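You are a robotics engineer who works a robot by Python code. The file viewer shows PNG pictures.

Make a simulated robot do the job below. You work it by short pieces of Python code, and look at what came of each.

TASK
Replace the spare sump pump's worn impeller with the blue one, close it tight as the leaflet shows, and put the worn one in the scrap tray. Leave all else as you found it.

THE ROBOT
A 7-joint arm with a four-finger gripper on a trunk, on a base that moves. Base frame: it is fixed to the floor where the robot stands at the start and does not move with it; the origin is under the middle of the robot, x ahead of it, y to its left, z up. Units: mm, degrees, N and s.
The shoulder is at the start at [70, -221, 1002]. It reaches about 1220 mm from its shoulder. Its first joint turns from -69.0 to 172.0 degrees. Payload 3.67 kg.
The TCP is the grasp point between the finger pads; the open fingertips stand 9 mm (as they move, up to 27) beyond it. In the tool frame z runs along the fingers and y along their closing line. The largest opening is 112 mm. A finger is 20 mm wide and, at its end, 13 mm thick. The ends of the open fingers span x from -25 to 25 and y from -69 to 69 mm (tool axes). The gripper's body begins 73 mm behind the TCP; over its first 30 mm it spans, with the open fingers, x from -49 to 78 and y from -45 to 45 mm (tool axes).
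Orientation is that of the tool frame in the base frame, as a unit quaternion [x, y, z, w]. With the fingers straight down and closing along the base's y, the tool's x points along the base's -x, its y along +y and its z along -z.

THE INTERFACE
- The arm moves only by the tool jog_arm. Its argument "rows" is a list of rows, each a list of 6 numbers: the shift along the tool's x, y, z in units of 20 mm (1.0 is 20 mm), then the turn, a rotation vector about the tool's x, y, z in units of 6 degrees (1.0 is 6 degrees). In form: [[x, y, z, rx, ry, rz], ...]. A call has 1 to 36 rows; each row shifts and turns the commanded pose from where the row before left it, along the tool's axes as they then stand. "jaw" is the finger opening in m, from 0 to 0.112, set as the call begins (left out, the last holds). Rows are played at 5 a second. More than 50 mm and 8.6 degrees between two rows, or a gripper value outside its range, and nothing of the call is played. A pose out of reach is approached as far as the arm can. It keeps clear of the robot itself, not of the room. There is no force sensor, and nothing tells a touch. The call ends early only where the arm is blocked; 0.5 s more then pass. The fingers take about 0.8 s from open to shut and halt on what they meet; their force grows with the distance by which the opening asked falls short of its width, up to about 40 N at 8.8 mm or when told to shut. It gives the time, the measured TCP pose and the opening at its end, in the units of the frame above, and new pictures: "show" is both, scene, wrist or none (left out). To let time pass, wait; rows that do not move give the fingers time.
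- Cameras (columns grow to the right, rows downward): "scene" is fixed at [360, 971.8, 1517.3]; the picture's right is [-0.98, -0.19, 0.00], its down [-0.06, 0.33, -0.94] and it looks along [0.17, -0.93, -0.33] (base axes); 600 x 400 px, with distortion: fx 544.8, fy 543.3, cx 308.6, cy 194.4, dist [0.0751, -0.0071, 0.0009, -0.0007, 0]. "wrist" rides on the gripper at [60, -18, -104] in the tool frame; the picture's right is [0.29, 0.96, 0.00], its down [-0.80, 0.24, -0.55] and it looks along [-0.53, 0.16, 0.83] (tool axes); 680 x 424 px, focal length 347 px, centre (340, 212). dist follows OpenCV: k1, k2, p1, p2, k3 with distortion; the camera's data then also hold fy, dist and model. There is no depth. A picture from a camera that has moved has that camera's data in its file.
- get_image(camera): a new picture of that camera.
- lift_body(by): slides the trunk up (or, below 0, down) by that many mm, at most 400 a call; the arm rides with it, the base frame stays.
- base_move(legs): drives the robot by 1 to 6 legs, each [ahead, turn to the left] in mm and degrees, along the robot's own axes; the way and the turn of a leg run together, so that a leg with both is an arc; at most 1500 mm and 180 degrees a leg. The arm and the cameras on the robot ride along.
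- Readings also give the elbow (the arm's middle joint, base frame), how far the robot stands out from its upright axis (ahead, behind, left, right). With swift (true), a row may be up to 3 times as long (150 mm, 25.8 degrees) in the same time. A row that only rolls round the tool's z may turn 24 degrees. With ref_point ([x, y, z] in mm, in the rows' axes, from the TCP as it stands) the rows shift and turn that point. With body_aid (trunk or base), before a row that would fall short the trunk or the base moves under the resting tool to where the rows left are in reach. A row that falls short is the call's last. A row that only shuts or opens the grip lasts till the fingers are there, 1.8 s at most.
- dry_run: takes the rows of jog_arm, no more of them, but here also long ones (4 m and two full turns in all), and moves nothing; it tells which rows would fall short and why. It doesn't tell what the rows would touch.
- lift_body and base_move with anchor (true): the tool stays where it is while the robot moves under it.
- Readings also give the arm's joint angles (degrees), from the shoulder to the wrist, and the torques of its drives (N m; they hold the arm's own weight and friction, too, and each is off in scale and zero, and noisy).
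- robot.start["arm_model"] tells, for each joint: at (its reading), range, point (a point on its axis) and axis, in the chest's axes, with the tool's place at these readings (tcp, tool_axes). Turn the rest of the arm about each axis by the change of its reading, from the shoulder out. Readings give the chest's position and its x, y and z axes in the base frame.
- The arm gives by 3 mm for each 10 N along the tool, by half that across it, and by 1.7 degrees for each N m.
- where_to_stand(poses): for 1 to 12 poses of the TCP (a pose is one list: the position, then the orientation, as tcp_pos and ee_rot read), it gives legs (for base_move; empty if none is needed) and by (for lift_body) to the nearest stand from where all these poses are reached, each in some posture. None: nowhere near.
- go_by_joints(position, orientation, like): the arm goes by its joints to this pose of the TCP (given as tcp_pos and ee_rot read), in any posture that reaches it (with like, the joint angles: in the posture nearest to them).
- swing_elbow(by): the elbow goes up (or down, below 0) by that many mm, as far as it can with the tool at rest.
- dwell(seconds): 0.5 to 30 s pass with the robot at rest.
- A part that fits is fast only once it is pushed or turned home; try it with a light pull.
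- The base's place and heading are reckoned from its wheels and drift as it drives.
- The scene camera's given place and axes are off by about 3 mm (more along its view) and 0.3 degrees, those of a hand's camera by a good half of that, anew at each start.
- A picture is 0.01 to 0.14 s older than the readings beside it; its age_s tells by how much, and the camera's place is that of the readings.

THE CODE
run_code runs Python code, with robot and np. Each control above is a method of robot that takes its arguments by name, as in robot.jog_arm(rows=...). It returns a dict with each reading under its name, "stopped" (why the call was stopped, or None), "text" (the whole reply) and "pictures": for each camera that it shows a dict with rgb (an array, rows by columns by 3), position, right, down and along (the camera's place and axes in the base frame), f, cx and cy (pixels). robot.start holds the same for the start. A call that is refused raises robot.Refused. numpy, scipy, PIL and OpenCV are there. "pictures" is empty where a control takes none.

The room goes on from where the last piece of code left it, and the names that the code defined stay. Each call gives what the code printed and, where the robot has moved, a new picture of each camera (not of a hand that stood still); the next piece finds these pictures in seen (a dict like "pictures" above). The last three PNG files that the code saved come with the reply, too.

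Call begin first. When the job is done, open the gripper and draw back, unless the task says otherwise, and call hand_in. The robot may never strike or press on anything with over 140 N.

Request:
begin()

```text
The code runs in /workdir/runs/start0.
clock: 0.0
tcp_pos: [482.3, 238.9, 1214.7]
ee_rot: [0.0, 1.0, -0.001, 0.0]
gripper_width: 112.1
joint angles: [131.4, 5.3, 97.2, 91.6, 131.4, 97.9, -88.0]
joint torques: [34.72, 12.49, 9.87, -7.92, 0.19, 0.34, 0.05]
elbow: [457.7, -232.0, 1349.7]
trunk travel left (down, up): [-450.0, 390.0]
robot x, y, heading: [2.9, 0.1, 0.0]
stands out: [569.0, 280.0, 318.0, 307.0]
chest position: [10.5, 1.0, 1004.3]
chest axes: [[0.9999, 0.0, -0.0107], [0.0, 1.0, -0.0003], [0.0107, 0.0003, 0.9999]]
at 0 s; pictures: scene, wrist
```

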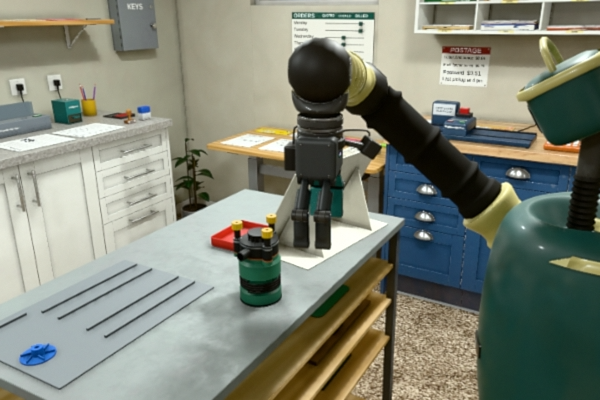

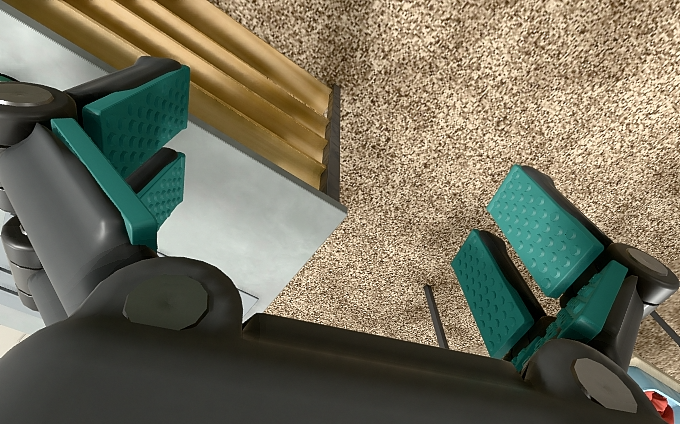

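```python
import numpy as np, cv2
from PIL import Image
s=robot.start
for k,v in s.items():
    if k not in('pictures','text'): print(k,v)
for c,p in s['pictures'].items():
    print(c,{k:v for k,v in p.items() if k!='rgb'})
im=s['pictures']['scene']['rgb']
Image.fromarray(im).resize((1800,1200),Image.LANCZOS).save('a.png')
Image.fromarray(im[130:330,180:420]).resize((1440,1200),Image.LANCZOS).save('b.png')
```

```text
stopped None
clock 0.0
tcp_pos [482.3, 238.9, 1214.7]
ee_rot [0.0, 1.0, -0.001, 0.0]
gripper_width 112.1
joint angles [131.4, 5.3, 97.2, 91.6, 131.4, 97.9, -88.0]
joint torques [34.72, 12.49, 9.87, -7.92, 0.19, 0.34, 0.05]
elbow [457.7, -232.0, 1349.7]
trunk travel left (down, up) [-450.0, 390.0]
robot x, y, heading [2.9, 0.1, 0.0]
stands out [569.0, 280.0, 318.0, 307.0]
chest position [10.5, 1.0, 1004.3]
chest axes [[0.9999, 0.0, -0.0107], [0.0, 1.0, -0.0003], [0.0107, 0.0003, 0.9999]]
arm_model {'at': [131.42, 5.28, 97.21, 91.61, 131.43, 97.86, -88.02], 'range': [[-66.0, 170.0], [-23.0, 147.0], [-147.0, 147.0], [2.0, 144.0], [-164.0, 164.0], [-115.0, 115.0], [-172.0, 172.0]], 'point': [[59.3, -136.4, -1.2], [59.3, -221.8, -1.2], [174.7, -236.2, 102.7], [443.4, -233.6, 351.1], [464.7, -83.9, 396.5], [452.6, 239.2, 440.8], [453.8, 239.2, 385.9]], 'axis': [[0.0, -1.0, -0.0003], [0.6695, 0.0002, -0.7428], [0.7397, -0.0923, 0.6666], [-0.6728, -0.1252, 0.7292], [-0.0369, 0.99, 0.136], [-0.9992, -0.0345, -0.0205], [0.0205, 0.0, -0.9998]], 'slides': [False, False, False, False, False, False, False], 'tcp': [457.2, 239.2, 219.4], 'tool_axes': [[-0.9998, 0.0001, -0.0205], [0.0001, 1.0, 0.0], [0.0205, 0.0, -0.9998]]}
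scene {'position': array([ 360. ,  971.8, 1517.3]), 'right': array([-0.9827, -0.1855,  0.    ]), 'down': array([-0.0613,  0.325 , -0.9437]), 'along': array([ 0.175 , -0.9274, -0.3307]), 'f': 544.8, 'cx': 308.6, 'cy': 194.4, 'fy': 543.3, 'dist': array([ 0.0751, -0.0071,  0.0009, -0.0007,  0.    ]), 'model': 'radial', 'age_s': 0.07}
wrist {'position': array([ 423.5,  222.4, 1318. ]), 'right': array([-2.883e-01,  9.575e-01, -8.000e-04]), 'down': array([0.7979, 0.2408, 0.5526]), 'along': array([ 0.5293,  0.1587, -0.8334]), 'f': 346.6, 'cx': 340.0, 'cy': 212.0, 'age_s': 0.047}
at 0 s; pictures: a.png, b.png
```

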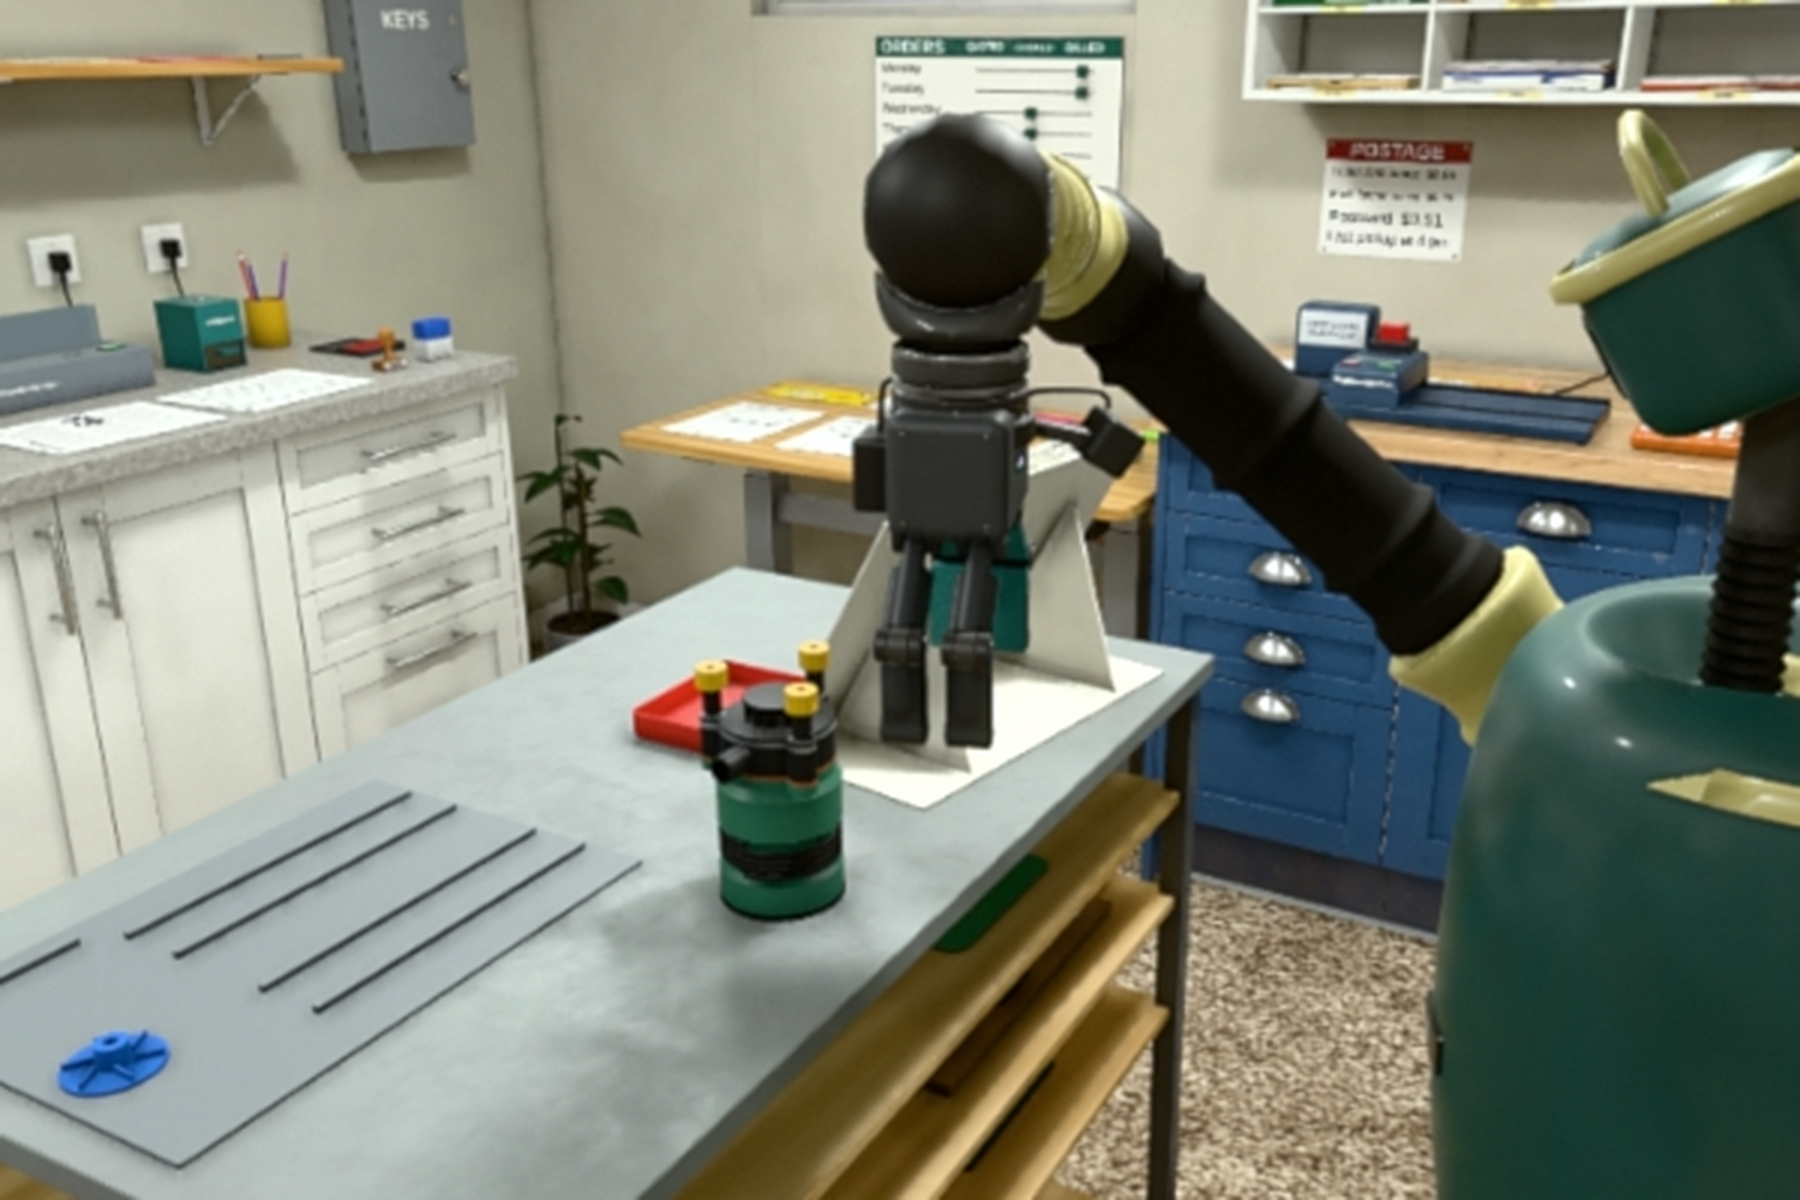

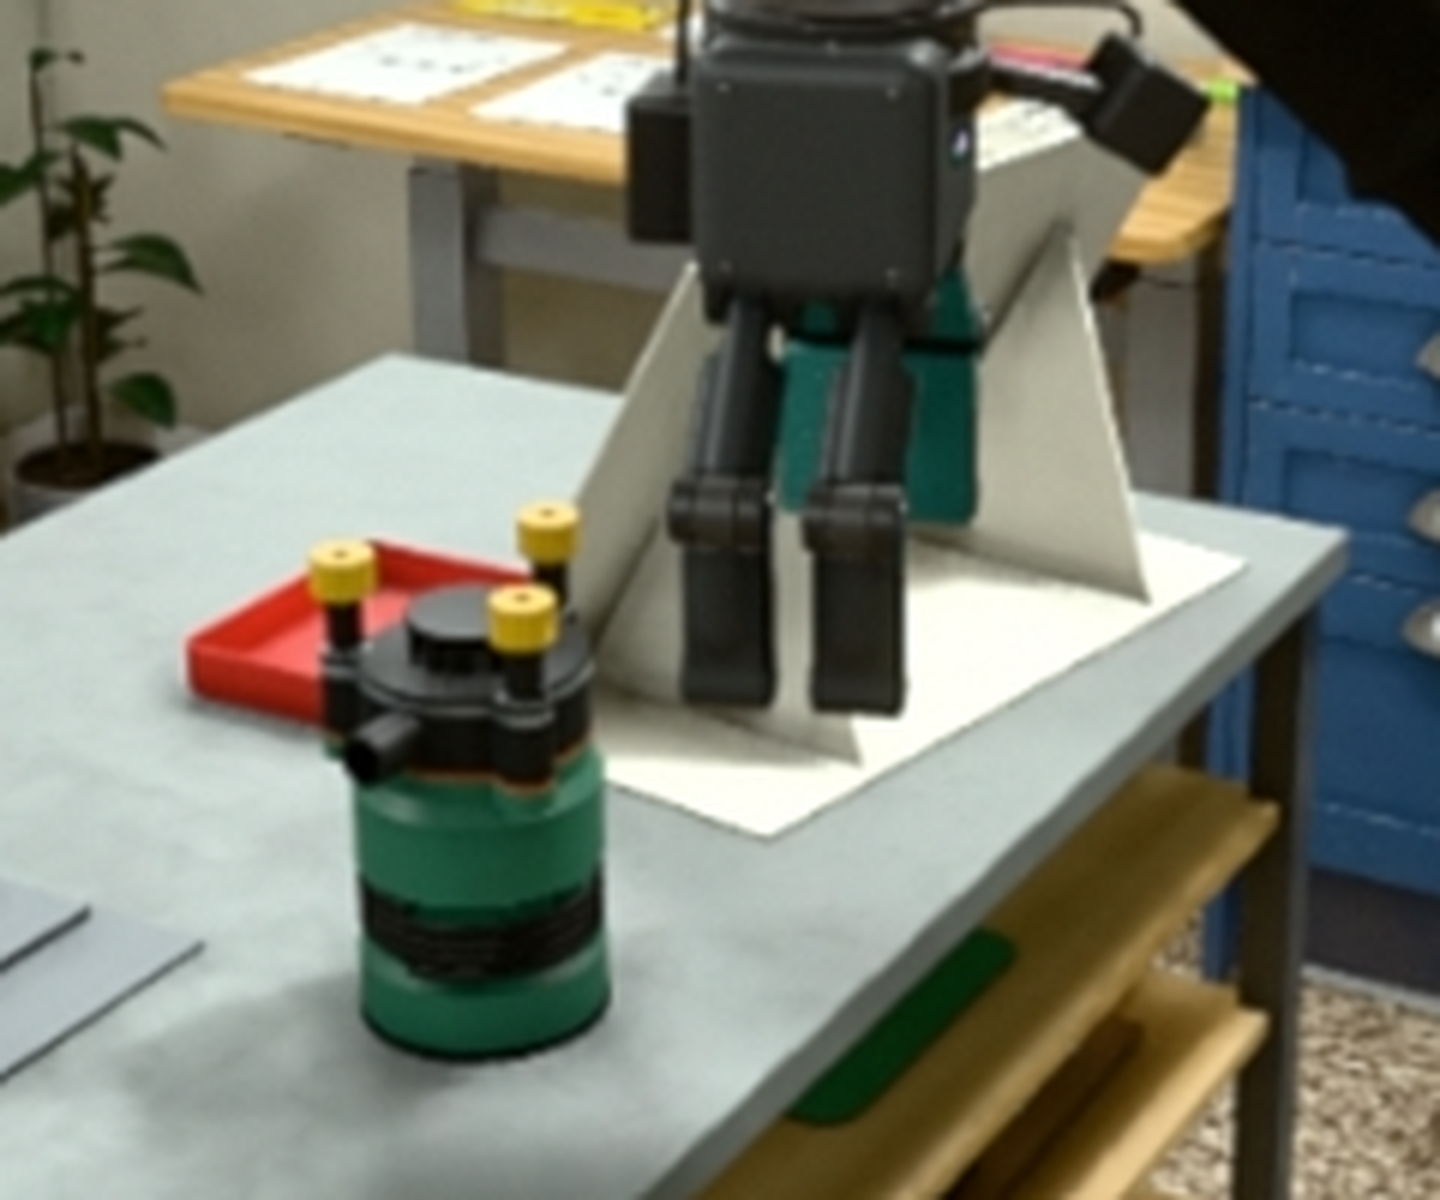

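```python
from scipy.spatial.transform import Rotation as Rot
def ray(p,u,v):
    fy=p.get('fy',p['f'])
    if 'dist' in p:
        K=np.array([[p['f'],0,p['cx']],[0,fy,p['cy']],[0,0,1]])
        x,y=cv2.undistortPoints(np.array([[[u,v]]],float),K,np.array(p['dist']))[0,0]
    else:
        x,y=(u-p['cx'])/p['f'],(v-p['cy'])/fy
    d=np.array(p['along'])+x*np.array(p['right'])+y*np.array(p['down'])
    return np.array(p['position'],float),d/np.linalg.norm(d)
def onz(p,u,v,z):
    o,d=ray(p,u,v); return o+d*(z-o[2])/d[2]
def proj(p,P):
    P=np.atleast_2d(np.array(P,float))-p['position']
    c=np.stack([P@p['right'],P@p['down'],P@p['along']],1)
    x=c[:,0]/c[:,2];y=c[:,1]/c[:,2]
    if 'dist' in p:
        k1,k2,p1,p2,k3=p['dist'];r2=x*x+y*y;g=1+k1*r2+k2*r2**2+k3*r2**3
        x,y=x*g+2*p1*x*y+p2*(r2+2*x*x),y*g+p1*(r2+2*y*y)+2*p2*x*y
    return np.stack([p['cx']+p['f']*x,p['cy']+p.get('fy',p['f'])*y],1).squeeze()
def tri(obs):
    A=np.zeros((3,3));b=np.zeros(3);R=[]
    for p,u,v in obs:
        o,d=ray(p,u,v);M=np.eye(3)-np.outer(d,d);A+=M;b+=M@o;R.append((o,M))
    X=np.linalg.solve(A,b)
    return X,[round(float(np.linalg.norm(M@(X-o))),2) for o,M in R]
np.set_printoptions(precision=2,suppress=True,linewidth=150)
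S0=s['pictures']['scene'];W0=s['pictures']['wrist']
for z in (700,750,800,850,900,950):
    print(z,onz(W0,346,209,z),onz(W0,195,121,z),onz(S0,405,219,z),onz(S0,290,331,z))
```

```text
700 [804.98 350.09 700.  ] [701.76  29.64 700.  ] [  357.21 -1098.21   700.  ] [ 638.36 -239.47  700.  ]
750 [774.12 339.76 750.  ] [679.25  45.24 750.  ] [ 357.39 -971.57  750.  ] [ 621.33 -165.37  750.  ]
800 [743.25 329.43 800.  ] [656.73  60.83 800.  ] [ 357.56 -844.94  800.  ] [604.3  -91.27 800.  ]
850 [712.39 319.1  850.  ] [634.22  76.43 850.  ] [ 357.73 -718.3   850.  ] [587.27 -17.17 850.  ]
900 [681.52 308.77 900.  ] [611.71  92.02 900.  ] [ 357.9  -591.66  900.  ] [570.24  56.94 900.  ]
950 [650.66 298.44 950.  ] [589.2  107.62 950.  ] [ 358.07 -465.03  950.  ] [553.21 131.04 950.  ]
at 0 s; pictures: none, as the robot has not moved
```

```python
for n,(u,v) in dict(pump=(261,294),sheet1=(309,268.5),sheet2=(387,224),tri1=(323,257),tri2=(371,230),tri1b=(279,243),tray1=(212,245),imp=(38,355),mat1=(213,287),mat2=(59,388),mat3=(128,260),tabfar=(245,189),tabnear=(405,219)).items():
    print(n,onz(S0,u,v,790))
last={}
def upd(r):
    global last
    last=r
    return r
def pose(r=None):
    r=r or last
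    return np.array(r['tcp_pos'],float),Rot.from_quat(r['ee_rot'])
last=robot.start
def rows_to(p0,R0,p1,R1,step=30.,astep=6.):
    p0=np.array(p0,float);p1=np.array(p1,float)
    rv=(R0.inv()*R1).as_rotvec()
    n=int(max(1,np.ceil(np.linalg.norm(p1-p0)/step),np.ceil(np.degrees(np.linalg.norm(rv))/astep)))
    rows=[]
    for i in range(n):
        Ri=R0*Rot.from_rotvec(rv*i/n)
        d=Ri.inv().apply((p1-p0)/n)
        rows.append([float(x) for x in list(d/20)+list(np.degrees(rv/n)/6)])
    return rows
def Rdown(yaw=0):
    return Rot.from_euler('z',yaw,degrees=True)*Rot.from_quat([0,1,0,0])
def info(r=None):
    r=r or last
    p,R=pose(r)
    print('t',r['clock'],'p',p,'z',R.apply([0,0,1]).round(3).tolist(),'y',R.apply([0,1,0]).round(3).tolist(),'w',r['gripper_width'],'J',r['joint angles'],'stop',r['stopped'])
CAMP=np.array([60,-18,-104.])
_R=Rot.from_quat(s['ee_rot'])
CR=np.stack([_R.inv().apply(W0[k]) for k in('right','down','along')],1)
print(CR,_R.inv().apply(W0['position']-np.array(s['tcp_pos'])))
```

```text
pump [ 720.47 -259.82  790.  ]
sheet1 [ 622.8  -427.24  790.  ]
sheet2 [ 418.01 -810.96  790.  ]
tri1 [ 595.09 -509.82  790.  ]
tri2 [ 468.53 -746.83  790.  ]
tri1b [ 750.54 -584.89  790.  ]
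tray1 [ 956.33 -531.4   790.  ]
imp [1124.52   74.32  790.  ]
mat1 [ 858.24 -273.1   790.  ]
mat2 [1014.71  163.99  790.  ]
mat3 [1164.01 -385.7   790.  ]
tabfar [ 1016.83 -1085.71   790.  ]
tabnear [ 357.52 -870.26  790.  ]
[[ 0.29 -0.8  -0.53]
 [ 0.96  0.24  0.16]
 [-0.   -0.55  0.83]] [  58.8   -16.71 -103.27]
at 0 s; pictures: none, as the robot has not moved
```

```python
def jog(rows,jaw=None,show=None,**kw):
    r=None
    for i in range(0,len(rows),36):
        a=dict(rows=rows[i:i+36],**kw)
        if jaw is not None: a['jaw']=jaw
        if show and i+36>=len(rows): a['show']=show
        r=upd(robot.jog_arm(**a))
        if r['stopped']:
            print('STOPPED',r['stopped']);break
    return r
def goto(p1,R1=None,step=30.,astep=6.,jaw=None,show=None,**kw):
    p0,R0=pose()
    if R1 is None:R1=R0
    r=jog(rows_to(p0,R0,p1,R1,step,astep),jaw,show,**kw)
    return r
def dry(p1,R1):
    p0,R0=pose()
    return robot.dry_run(rows=rows_to(p0,R0,p1,R1,100,20))['text']
print(dry([600,-200,1220],Rdown(0)))
r=goto([600,-200,1220],Rdown(0));info()
print(r['text'])
```

```text
every row is in reach
t 4.5 p [ 602.  -198.8 1218.6] z [-0.002, -0.002, -1.0] y [-0.0, 1.0, -0.002] w 112.1 J [141.8, 46.0, 75.1, 103.0, 129.3, 104.4, -122.6] stop None
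clock: 4.5
tcp_pos: [602.0, -198.8, 1218.6]
ee_rot: [0.0, 1.0, -0.001, -0.001]
gripper_width: 112.1
joint angles: [141.8, 46.0, 75.1, 103.0, 129.3, 104.4, -122.6]
joint torques: [30.55, -19.95, 10.32, -6.91, 0.09, 0.25, -0.1]
elbow: [318.7, -572.9, 1299.4]
joints allow a turn about the tool's z of: [320.0, -50.0]
trunk travel left (down, up): [-450.0, 390.0]
robot x, y, heading: [2.9, 0.1, 0.0]
stands out: [663.0, 280.0, 300.0, 661.0]
chest position: [10.8, -0.0, 1004.4]
chest axes: [[0.9999, -0.0001, -0.0108], [0.0001, 1.0, 0.0004], [0.0108, -0.0004, 0.9999]]
at 4 s; pictures: scene, wrist
```

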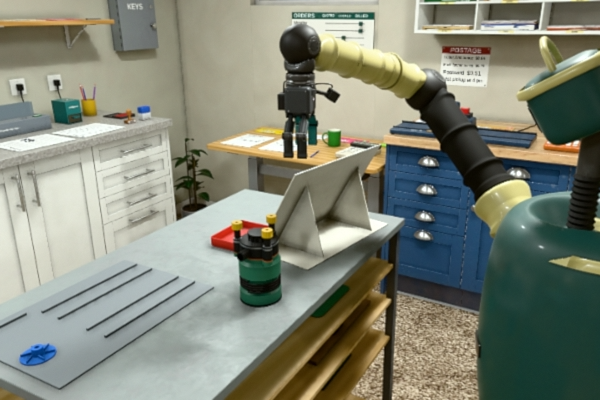

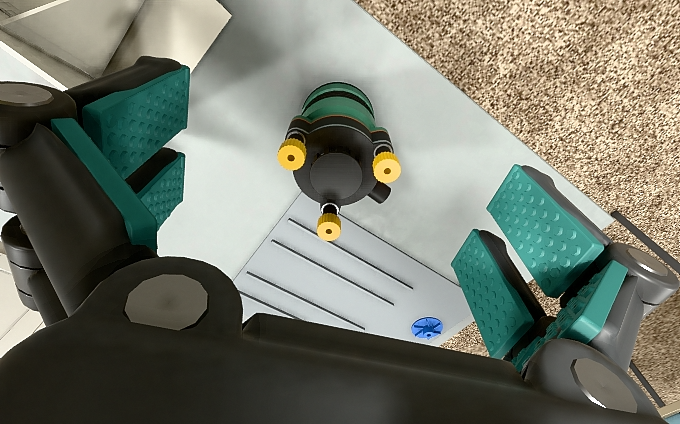

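```python
def crop(p,box,k=4,name='a.png',grid=None):
    x0,y0,x1,y1=box
    im=cv2.resize(p['rgb'][y0:y1,x0:x1],None,fx=k,fy=k,interpolation=cv2.INTER_CUBIC)
    if grid:
        for x in range((x0//grid+1)*grid,x1,grid):
            X=int((x-x0+.5)*k);cv2.line(im,(X,0),(X,8),(255,0,255),1);cv2.putText(im,str(x),(X-12,20),0,.4,(255,0,255),1)
        for y in range((y0//grid+1)*grid,y1,grid):
            Y=int((y-y0+.5)*k);cv2.line(im,(0,Y),(8,Y),(255,0,255),1);cv2.putText(im,str(y),(10,Y+4),0,.4,(255,0,255),1)
    if name: Image.fromarray(im).save(name)
    return im
S1,W1=seen['scene'],seen['wrist']
print(tri([(S1,237,222),(W1,328.5,230.5)]),tri([(S1,271.3,215.5),(W1,290.5,158)]),tri([(S1,267,230),(W1,387,171)]))
print(tri([(S1,37.5,347.5),(W1,428,329)]),tri([(S1,213.5,287),(W1,304,192)]))
print(tri([(S1,309,268.5),(W1,232,15)]))
crop(S1,(200,120,420,320),6,'a.png',20);crop(W1,(240,60,440,260),6,'b.png',20);
```

```text
(array([ 748.7 , -166.67, 1032.95]), [2.99, 2.99]) (array([ 680.09, -221.86, 1032.48]), [2.97, 2.97]) (array([ 667.32, -133.06, 1032.29]), [2.89, 2.89])
(array([1070.73,  134.09,  855.04]), [1.66, 1.66]) (array([ 826.6 , -191.51,  839.1 ]), [2.68, 2.68])
(array([ 608.74, -333.71,  838.78]), [3.48, 3.48])
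at 4 s; pictures: a.png, b.png
```

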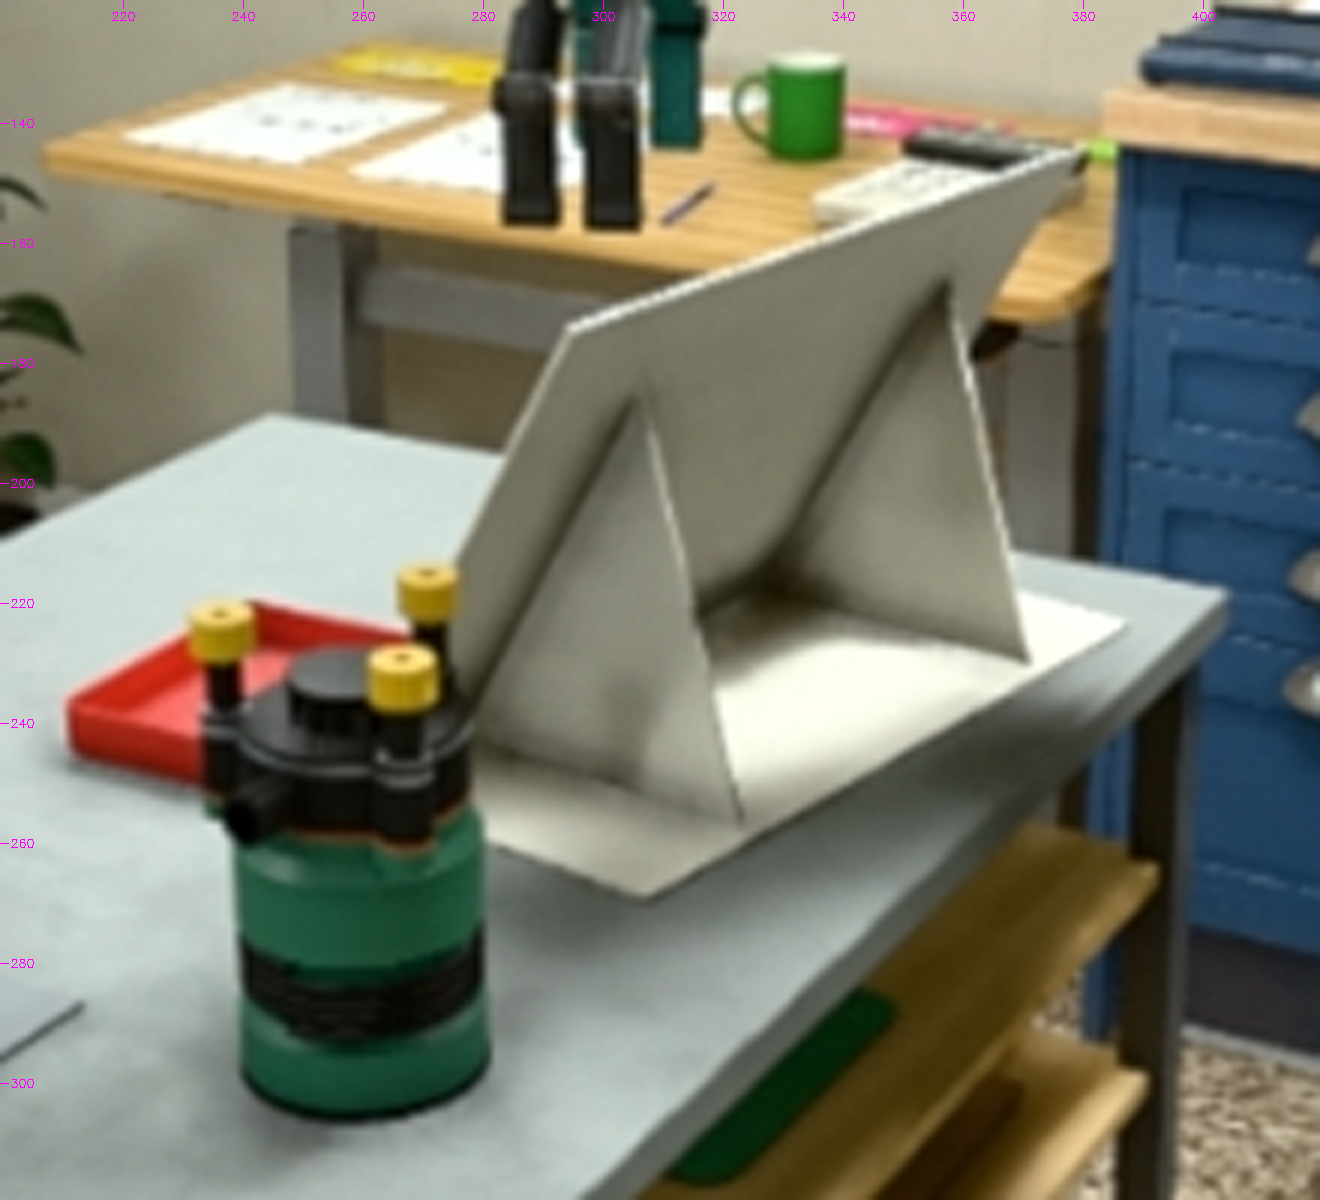

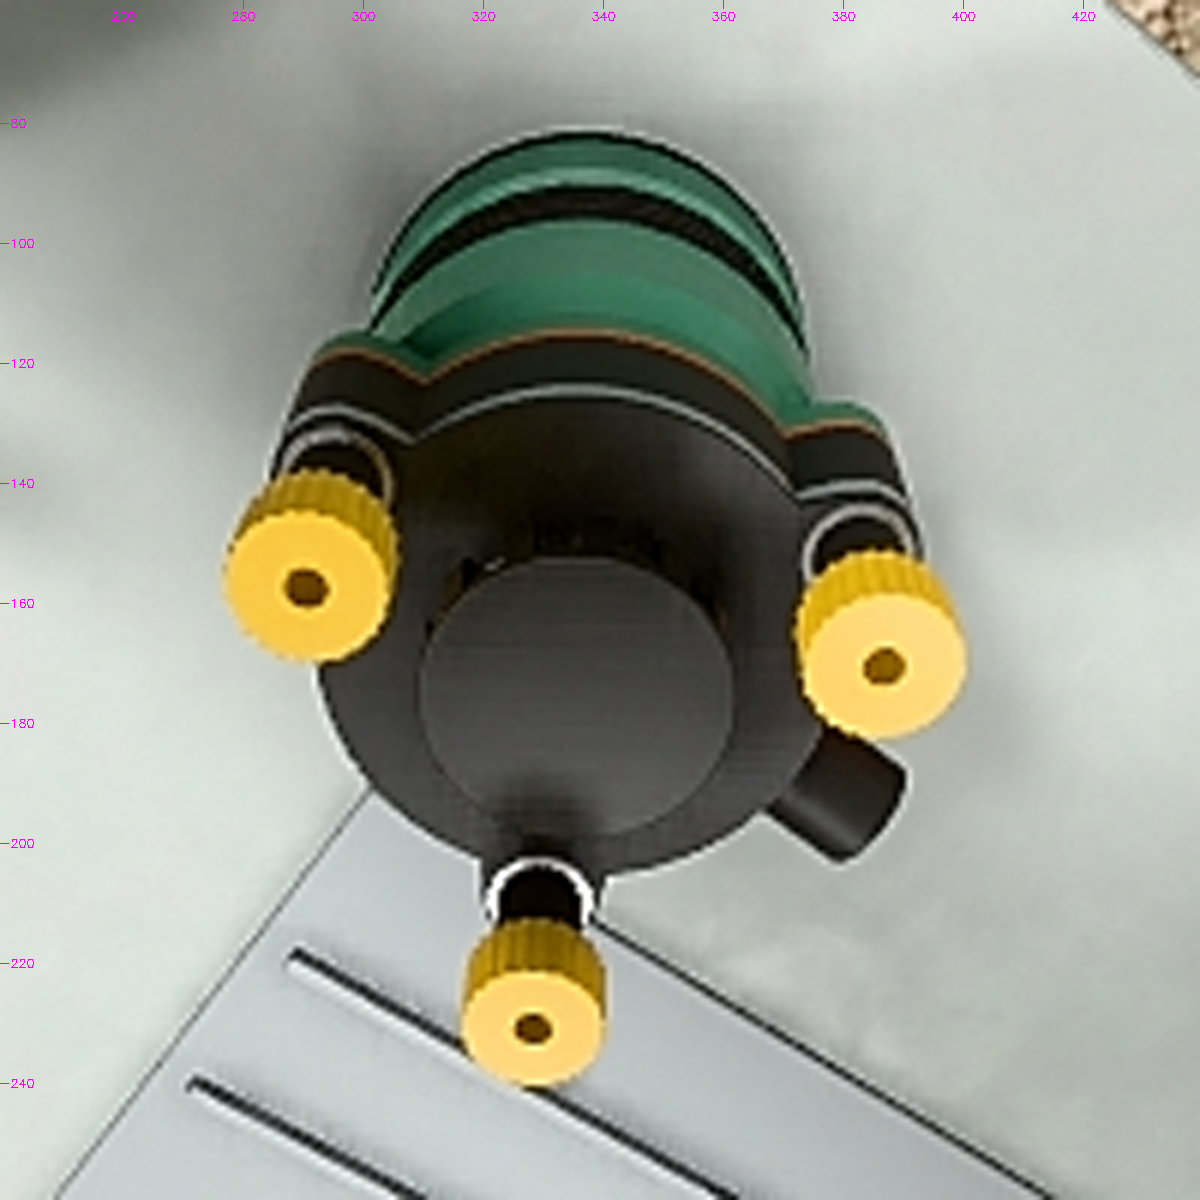

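```python
for n,(u,v) in dict(sheet1=(307,269),sheet2=(387,223.5),tri1=(323,256.5),tri2=(371,230),tri2b=(329,214.5),tray1=(211,245),tray2=(240,228),tabfar=(245,188.5),tabnear=(403.5,218.5)).items():
    print(n,onz(S1,u,v,839))
for z in (1000,1020,1040,1060,1080):
    print(z,onz(S1,294.5,174,z),onz(S1,380,144,z))
```

```text
sheet1 [ 609.86 -329.09  839.  ]
sheet2 [ 414.32 -695.16  839.  ]
tri1 [ 579.77 -413.19  839.  ]
tri2 [ 461.22 -631.05  839.  ]
tri2b [ 612.21 -739.38  839.  ]
tray1 [ 919.06 -429.6   839.  ]
tray2 [ 873.99 -569.9   839.  ]
tabfar [ 974.36 -952.91  839.  ]
tabnear [ 362.68 -749.76  839.  ]
1000 [ 715.18 -665.94 1000.  ] [  470.73 -1115.89  1000.  ]
1020 [ 701.44 -602.62 1020.  ] [  466.45 -1035.18  1020.  ]
1040 [ 687.71 -539.3  1040.  ] [ 462.17 -954.46 1040.  ]
1060 [ 673.98 -475.99 1060.  ] [ 457.89 -873.75 1060.  ]
1080 [ 660.25 -412.67 1080.  ] [ 453.61 -793.03 1080.  ]
at 4 s; pictures: none, as the robot has not moved
```

```python
def roll(deg,step=20,jaw=None,show=None):
    n=int(np.ceil(abs(deg)/step))
    return jog([[0,0,0,0,0,deg/n/6]]*n,jaw,show)
roll(225);info()
print(dry([790,-660,1220],Rdown(135)))
goto([790,-660,1220],Rdown(135));info()
```

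```text
t 7.5 p [ 599.2 -198.9 1220.1] z [-0.0, 0.004, -1.0] y [-0.707, -0.707, -0.003] w 112.1 J [157.3, 40.8, 53.8, 103.3, 137.5, 94.6, 93.4] stop None
every row is in reach
t 11.5 p [ 789.6 -658.3 1220.4] z [-0.002, 0.005, -1.0] y [-0.706, -0.708, -0.002] w 112.1 J [140.9, 45.5, 44.1, 48.2, 118.5, 107.7, 38.2] stop None
at 12 s; pictures: scene, wrist
```

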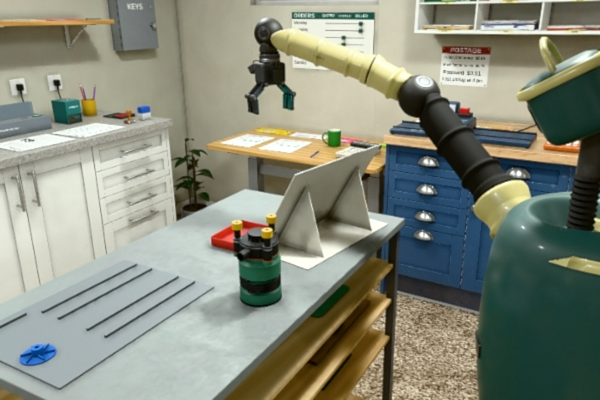

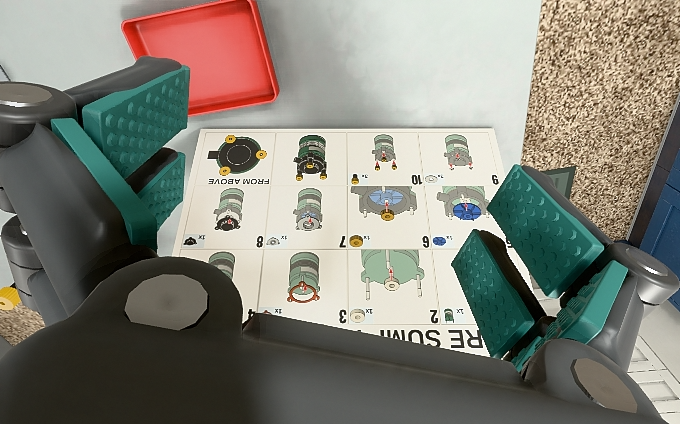

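```python
W2=seen['wrist']
b1=onz(W2,200,128,841);b2=onz(W2,494,128,841);print(b1,b2,np.linalg.norm(b1-b2))
e=(b1-b2)/np.linalg.norm(b1-b2);n=np.array([e[1],-e[0],0]);print(e,n)
# top corner: scene ray meets vertical plane through b1 normal e
for (u,v),b in (((294.5,174),b1),((380,144),b2)):
    o,d=ray(S1,u,v);t=((b-o)@e)/(d@e);P=o+t*d;print(P,(P-b)@n,P[2]-b[2])
print([onz(W2,*q,862) for q in((122,24),(256,-3),(279,99),(190,113))])
crop(W2,(160,110,540,360),4,'a.png');Image.open('a.png').rotate(180).save('a.png')
```

```text
[ 785.8  -426.09  841.  ] [ 585.36 -800.14  841.  ] 424.3725488346342
[0.47 0.88 0.  ] [ 0.88 -0.47  0.  ]
[ 647.03 -351.73 1099.25] -157.4348236767588 258.24802936726314
[ 450.14 -727.68 1096.19] -153.41386016185973 255.19269728100153
[array([ 930.24, -441.5 ,  862.  ]), array([ 877.66, -596.73,  862.  ]), array([ 769.88, -555.85,  862.  ]), array([ 811.02, -439.64,  862.  ])]
at 12 s; pictures: a.png
```

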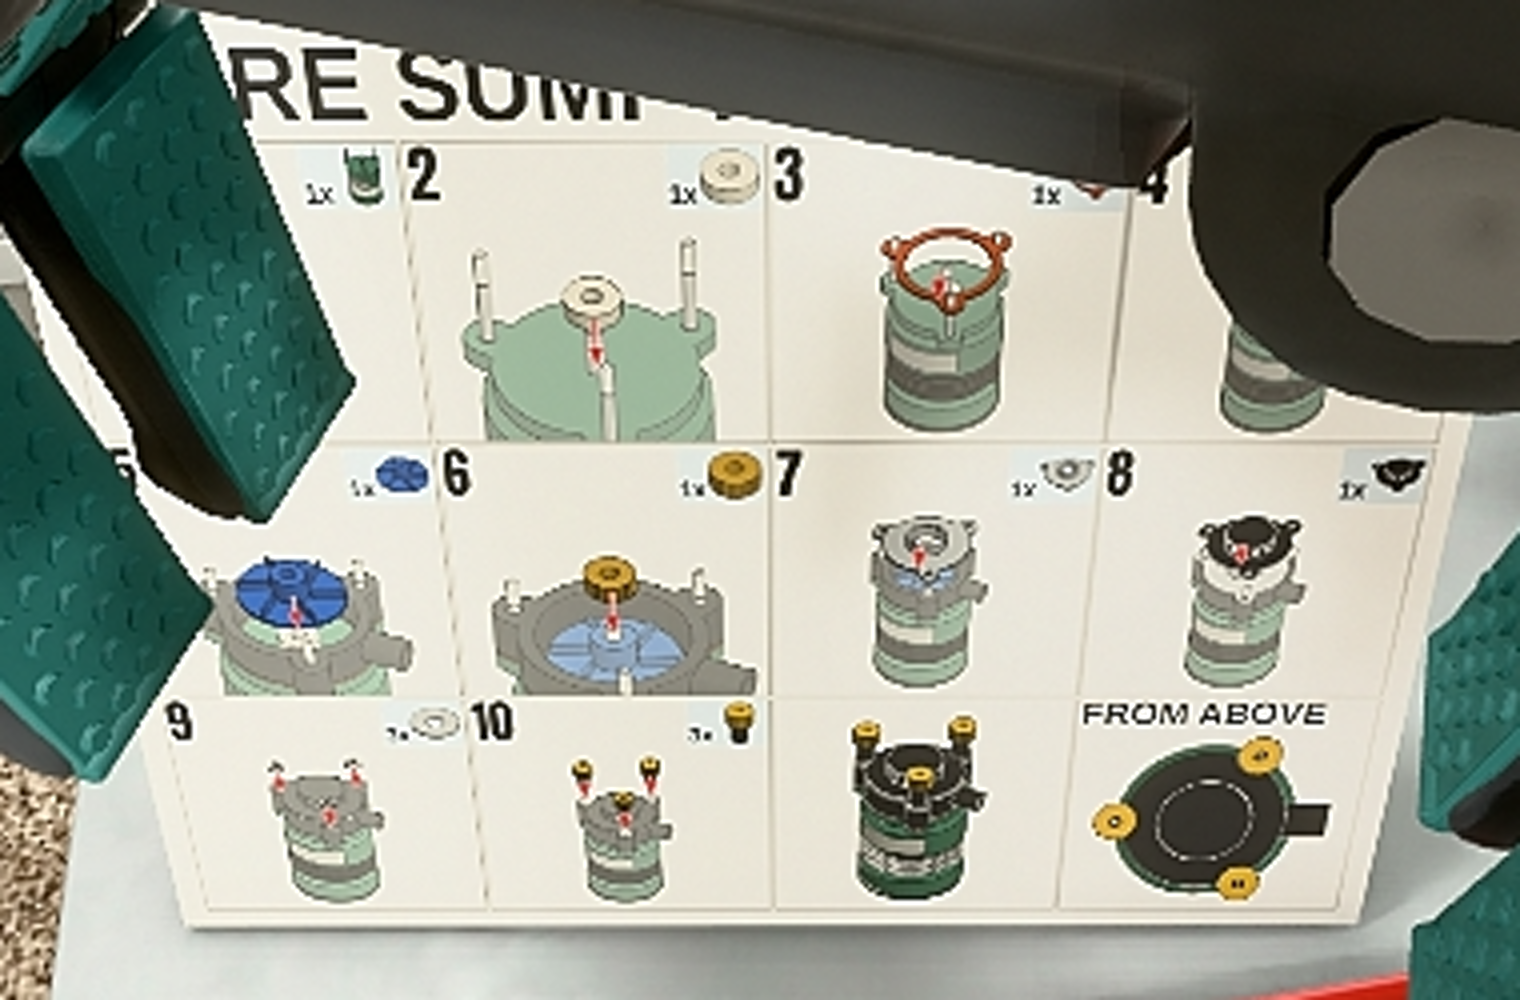

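```python
Bc=(b1+b2)/2; Bu=(-155.4*n+np.array([0,0,256.7]));Bu/=np.linalg.norm(Bu);Bm=np.cross(e,Bu);Bm*=np.sign(Bm[2]);print(Bm)
def lookpose(T,R,D,uv=(335,150)):
    c=np.array([(uv[0]-340)/346.6,(uv[1]-212)/346.6,1]);c/=np.linalg.norm(c)
    cam=np.array(T)-D*R.apply(CR@c)
    return cam-R.apply(CAMP)
hull=np.array([[x,y,z] for x in(-25,25) for y in(-69,69) for z in(27,-40)]+[[x,y,z] for x in(-55,100) for y in(-60,60) for z in(-73,-130)]+[[x,y,-250] for x in(-55,55) for y in(-55,55)])
Rl=Rot.from_rotvec(np.radians(15)*e)*Rdown(135.2)
print(Rl.apply(CR[:,2]))
LP=[]
for a,h in ((-100,215),(100,215),(100,135),(-100,135),(-100,60),(100,60)):
    T=Bc+a*e+h*Bu
    p=lookpose(T,Rl,255)
    H=p+Rl.apply(hull)
    print(p,((H-Bc)@Bm).min().round(),H[:,2].min().round(),dry(p,Rl)[:150]);LP.append(p)
```

```text
[ 0.75 -0.4   0.52]
[-0.66  0.35 -0.66]
[ 601.35 -685.06 1140.39] 71.0 1103.0 every row is in reach
[ 695.82 -508.77 1140.39] 71.0 1103.0 every row is in reach
[ 732.33 -528.34 1071.96] 71.0 1035.0 every row is in reach
[ 637.87 -704.63 1071.96] 71.0 1035.0 every row is in reach
[ 672.11 -722.97 1007.8 ] 71.0 970.0 every row is in reach
[ 766.57 -546.69 1007.8 ] 71.0 970.0 every row is in reach
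at 12 s; pictures: scene, wrist
```

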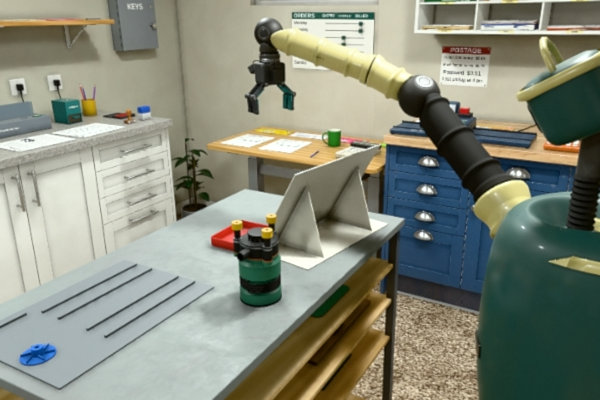

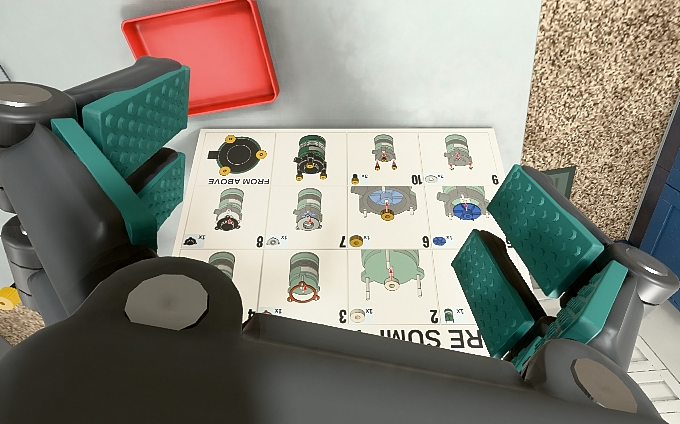

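```python
def rect(p,a0,a1,h0,h1,k=4):
    aa,hh=np.meshgrid(np.arange(a0,a1,1/k),np.arange(h1,h0,-1/k))
    P=Bc+aa.reshape(-1,1)*e+hh.reshape(-1,1)*Bu
    uv=proj(p,P).reshape(aa.shape+(2,)).astype(np.float32)
    return cv2.remap(p['rgb'],uv[...,0],uv[...,1],cv2.INTER_CUBIC)
LI=[]
for p in LP[:4]:
    r=goto(p,Rl,show='wrist');info();print(r['elbow']);LI.append(r['pictures']['wrist'])
Image.fromarray(np.hstack([rect(LI[0],-215,0,160,305),rect(LI[1],0,215,160,305)])).save('a.png')
Image.fromarray(np.hstack([rect(LI[3],-215,0,20,185),rect(LI[2],0,215,20,185)])).save('b.png')
```

```text
t 14.1 p [ 603.9 -686.9 1140.7] z [-0.23, 0.119, -0.966] y [-0.697, -0.712, 0.078] w 112.1 J [162.7, 62.8, 27.8, 76.1, 121.2, 116.1, 47.1] stop None
[174.6, -675.7, 1232.5]
t 16.2 p [ 694.3 -507.3 1139.7] z [-0.226, 0.117, -0.967] y [-0.698, -0.712, 0.077] w 112.1 J [152.6, 50.2, 33.7, 80.5, 133.9, 105.5, 59.6] stop None
[257.6, -608.9, 1297.0]
t 17.3 p [ 731.4 -527.2 1071.8] z [-0.231, 0.127, -0.965] y [-0.697, -0.714, 0.072] w 112.1 J [145.9, 50.1, 33.1, 77.3, 132.5, 101.0, 55.6] stop None
[292.2, -606.0, 1273.4]
t 19.1 p [ 638.6 -703.9 1072.3] z [-0.222, 0.123, -0.967] y [-0.693, -0.718, 0.068] w 112.1 J [156.6, 62.7, 26.3, 74.4, 120.8, 109.1, 43.4] stop None
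[204.0, -675.6, 1222.8]
at 19 s; pictures: scene, wrist, a.png, b.png
```

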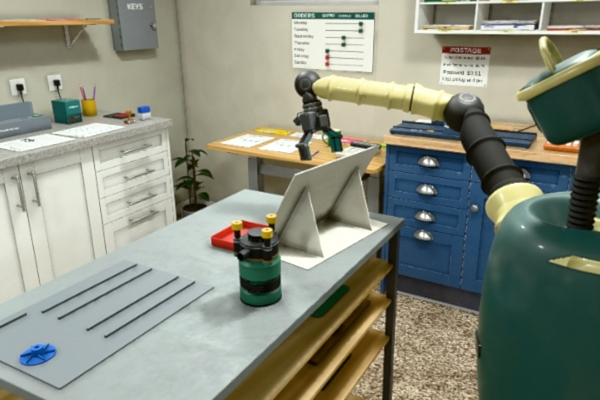

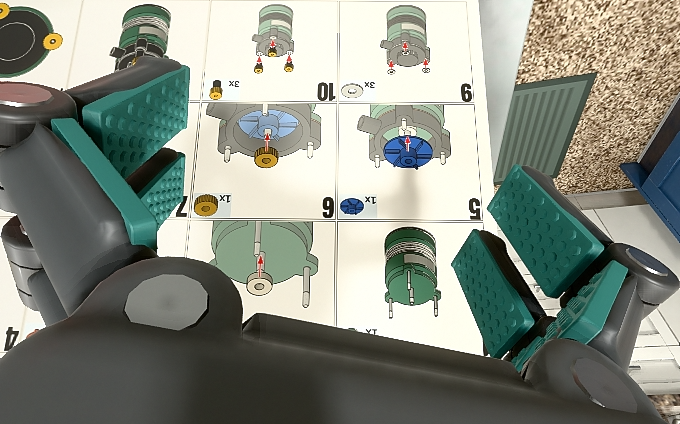

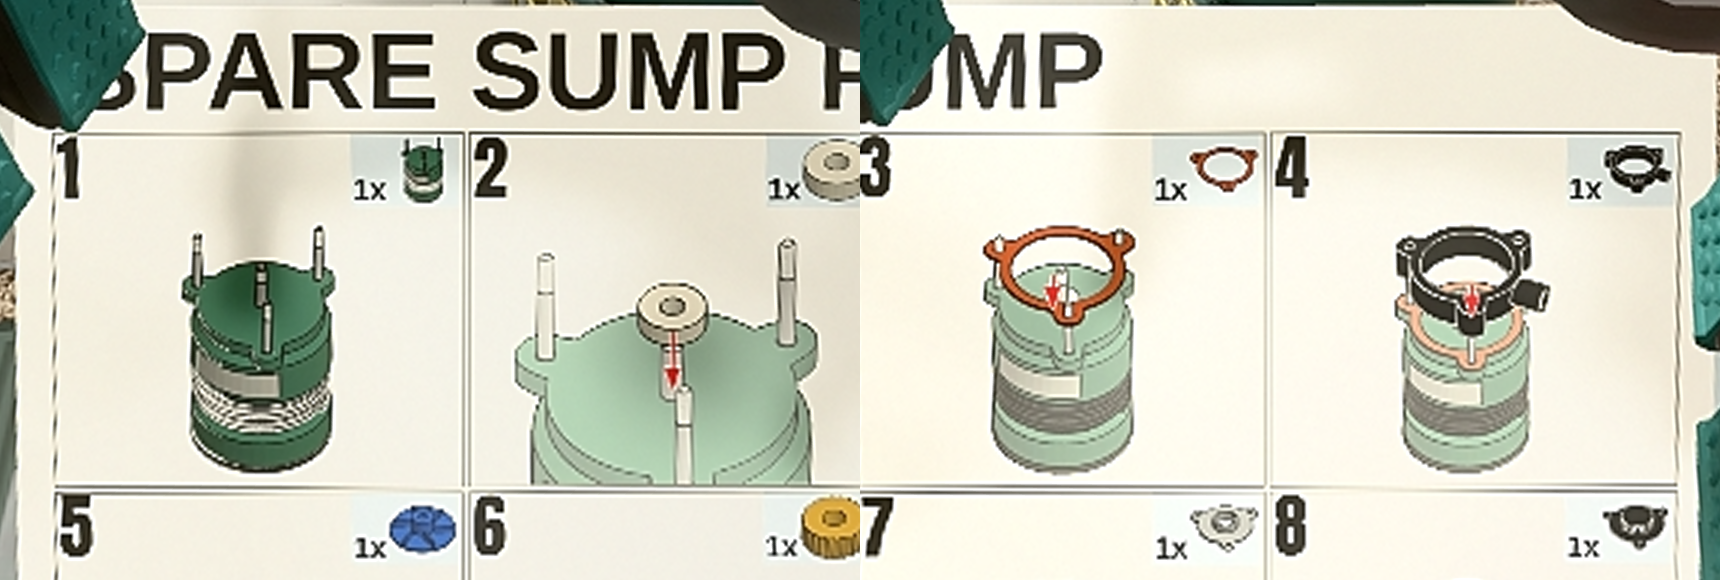

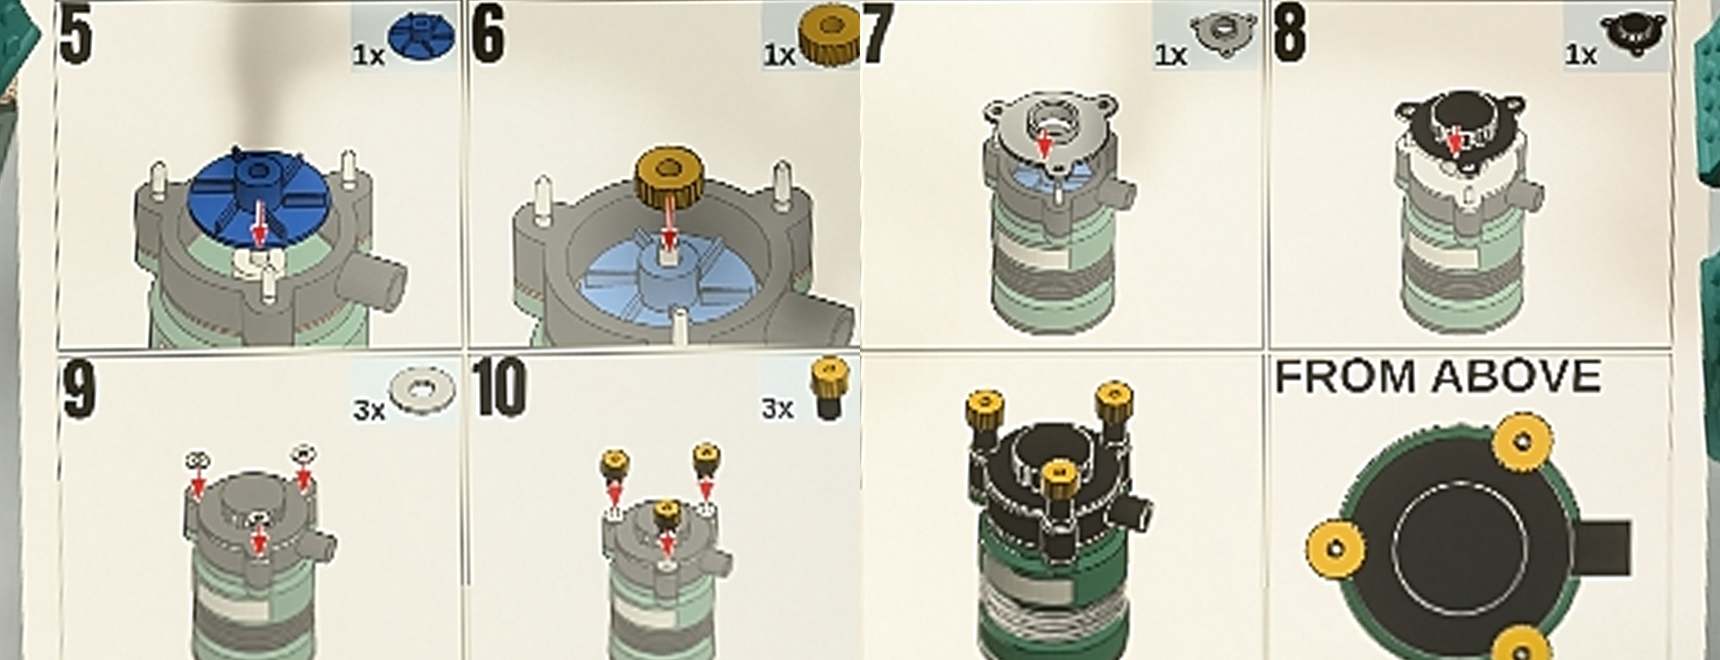

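```python
p,R=pose()
goto(p+np.array([40,-20,170]),Rdown(135));
goto([680,-250,1250],Rdown(135));info()
roll(-135);info()
q=Rdown(0).as_quat().tolist()
print(robot.where_to_stand(poses=[[699,-174,1000]+q,[1071,134,850]+q,[845,-515,860]+q,[1100,-250,850]+q])['text'])
```

```text
t 25.8 p [ 678.8 -247.6 1246.6] z [-0.002, 0.001, -1.0] y [-0.709, -0.705, 0.001] w 112.1 J [158.5, 34.6, 42.8, 90.2, 139.9, 94.6, 79.4] stop None
t 27.7 p [ 679.3 -248.  1247.7] z [-0.001, -0.01, -1.0] y [1.0, 0.003, -0.001] w 112.1 J [144.2, 42.4, 66.4, 90.0, 127.7, 105.5, -45.8] stop None
legs: [[300.0, 0.0]]
by: 0.0
at 28 s; pictures: scene, wrist
```

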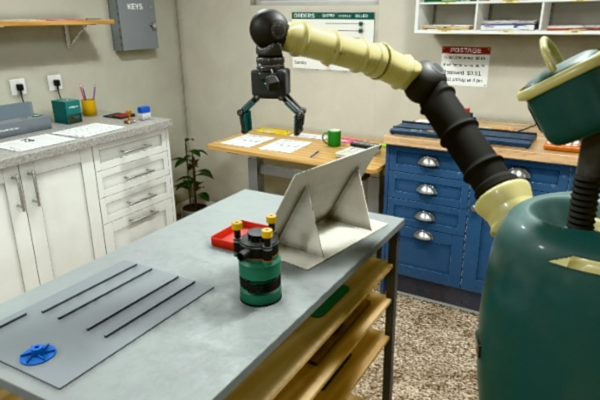

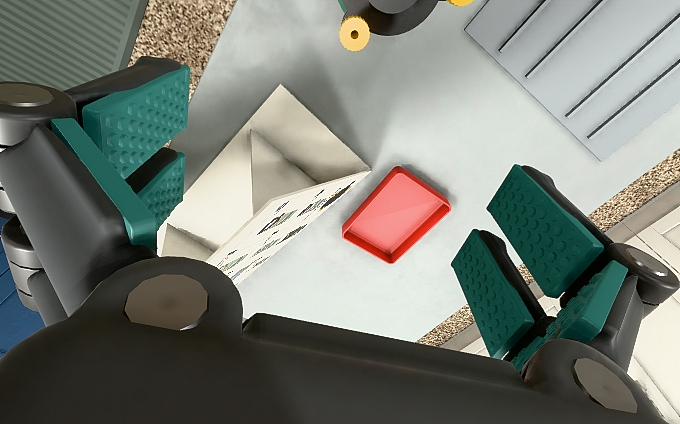

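```python
r=upd(robot.base_move(legs=[[0,50],[260,0],[0,-50]]));print(r['text'])
r=upd(robot.lift_body(by=100));info()
```

```text
clock: 34.3
tcp_pos: [848.8, -42.0, 1245.0]
ee_rot: [0.703, 0.712, -0.003, 0.002]
gripper_width: 112.1
joint angles: [143.2, 41.8, 66.1, 88.7, 127.5, 105.3, -46.5]
joint torques: [35.8, -20.16, 9.63, -6.86, 0.24, 0.24, -0.05]
elbow: [501.4, -338.0, 1322.5]
trunk travel left (down, up): [-451.0, 389.0]
robot x, y, heading: [164.8, 206.5, 0.7]
stands out: [757.0, 280.0, 300.0, 639.0]
chest position: [167.8, 199.3, 1002.1]
chest axes: [[0.9999, 0.0125, -0.0004], [-0.0125, 0.9999, 0.0008], [0.0004, -0.0008, 1.0]]
t 36.1 p [ 849.7  -41.7 1345.2] z [-0.001, -0.007, -1.0] y [1.0, 0.013, -0.001] w 112.1 J [143.2, 41.8, 66.1, 88.7, 127.5, 105.3, -46.5] stop None
at 36 s; pictures: scene, wrist
```

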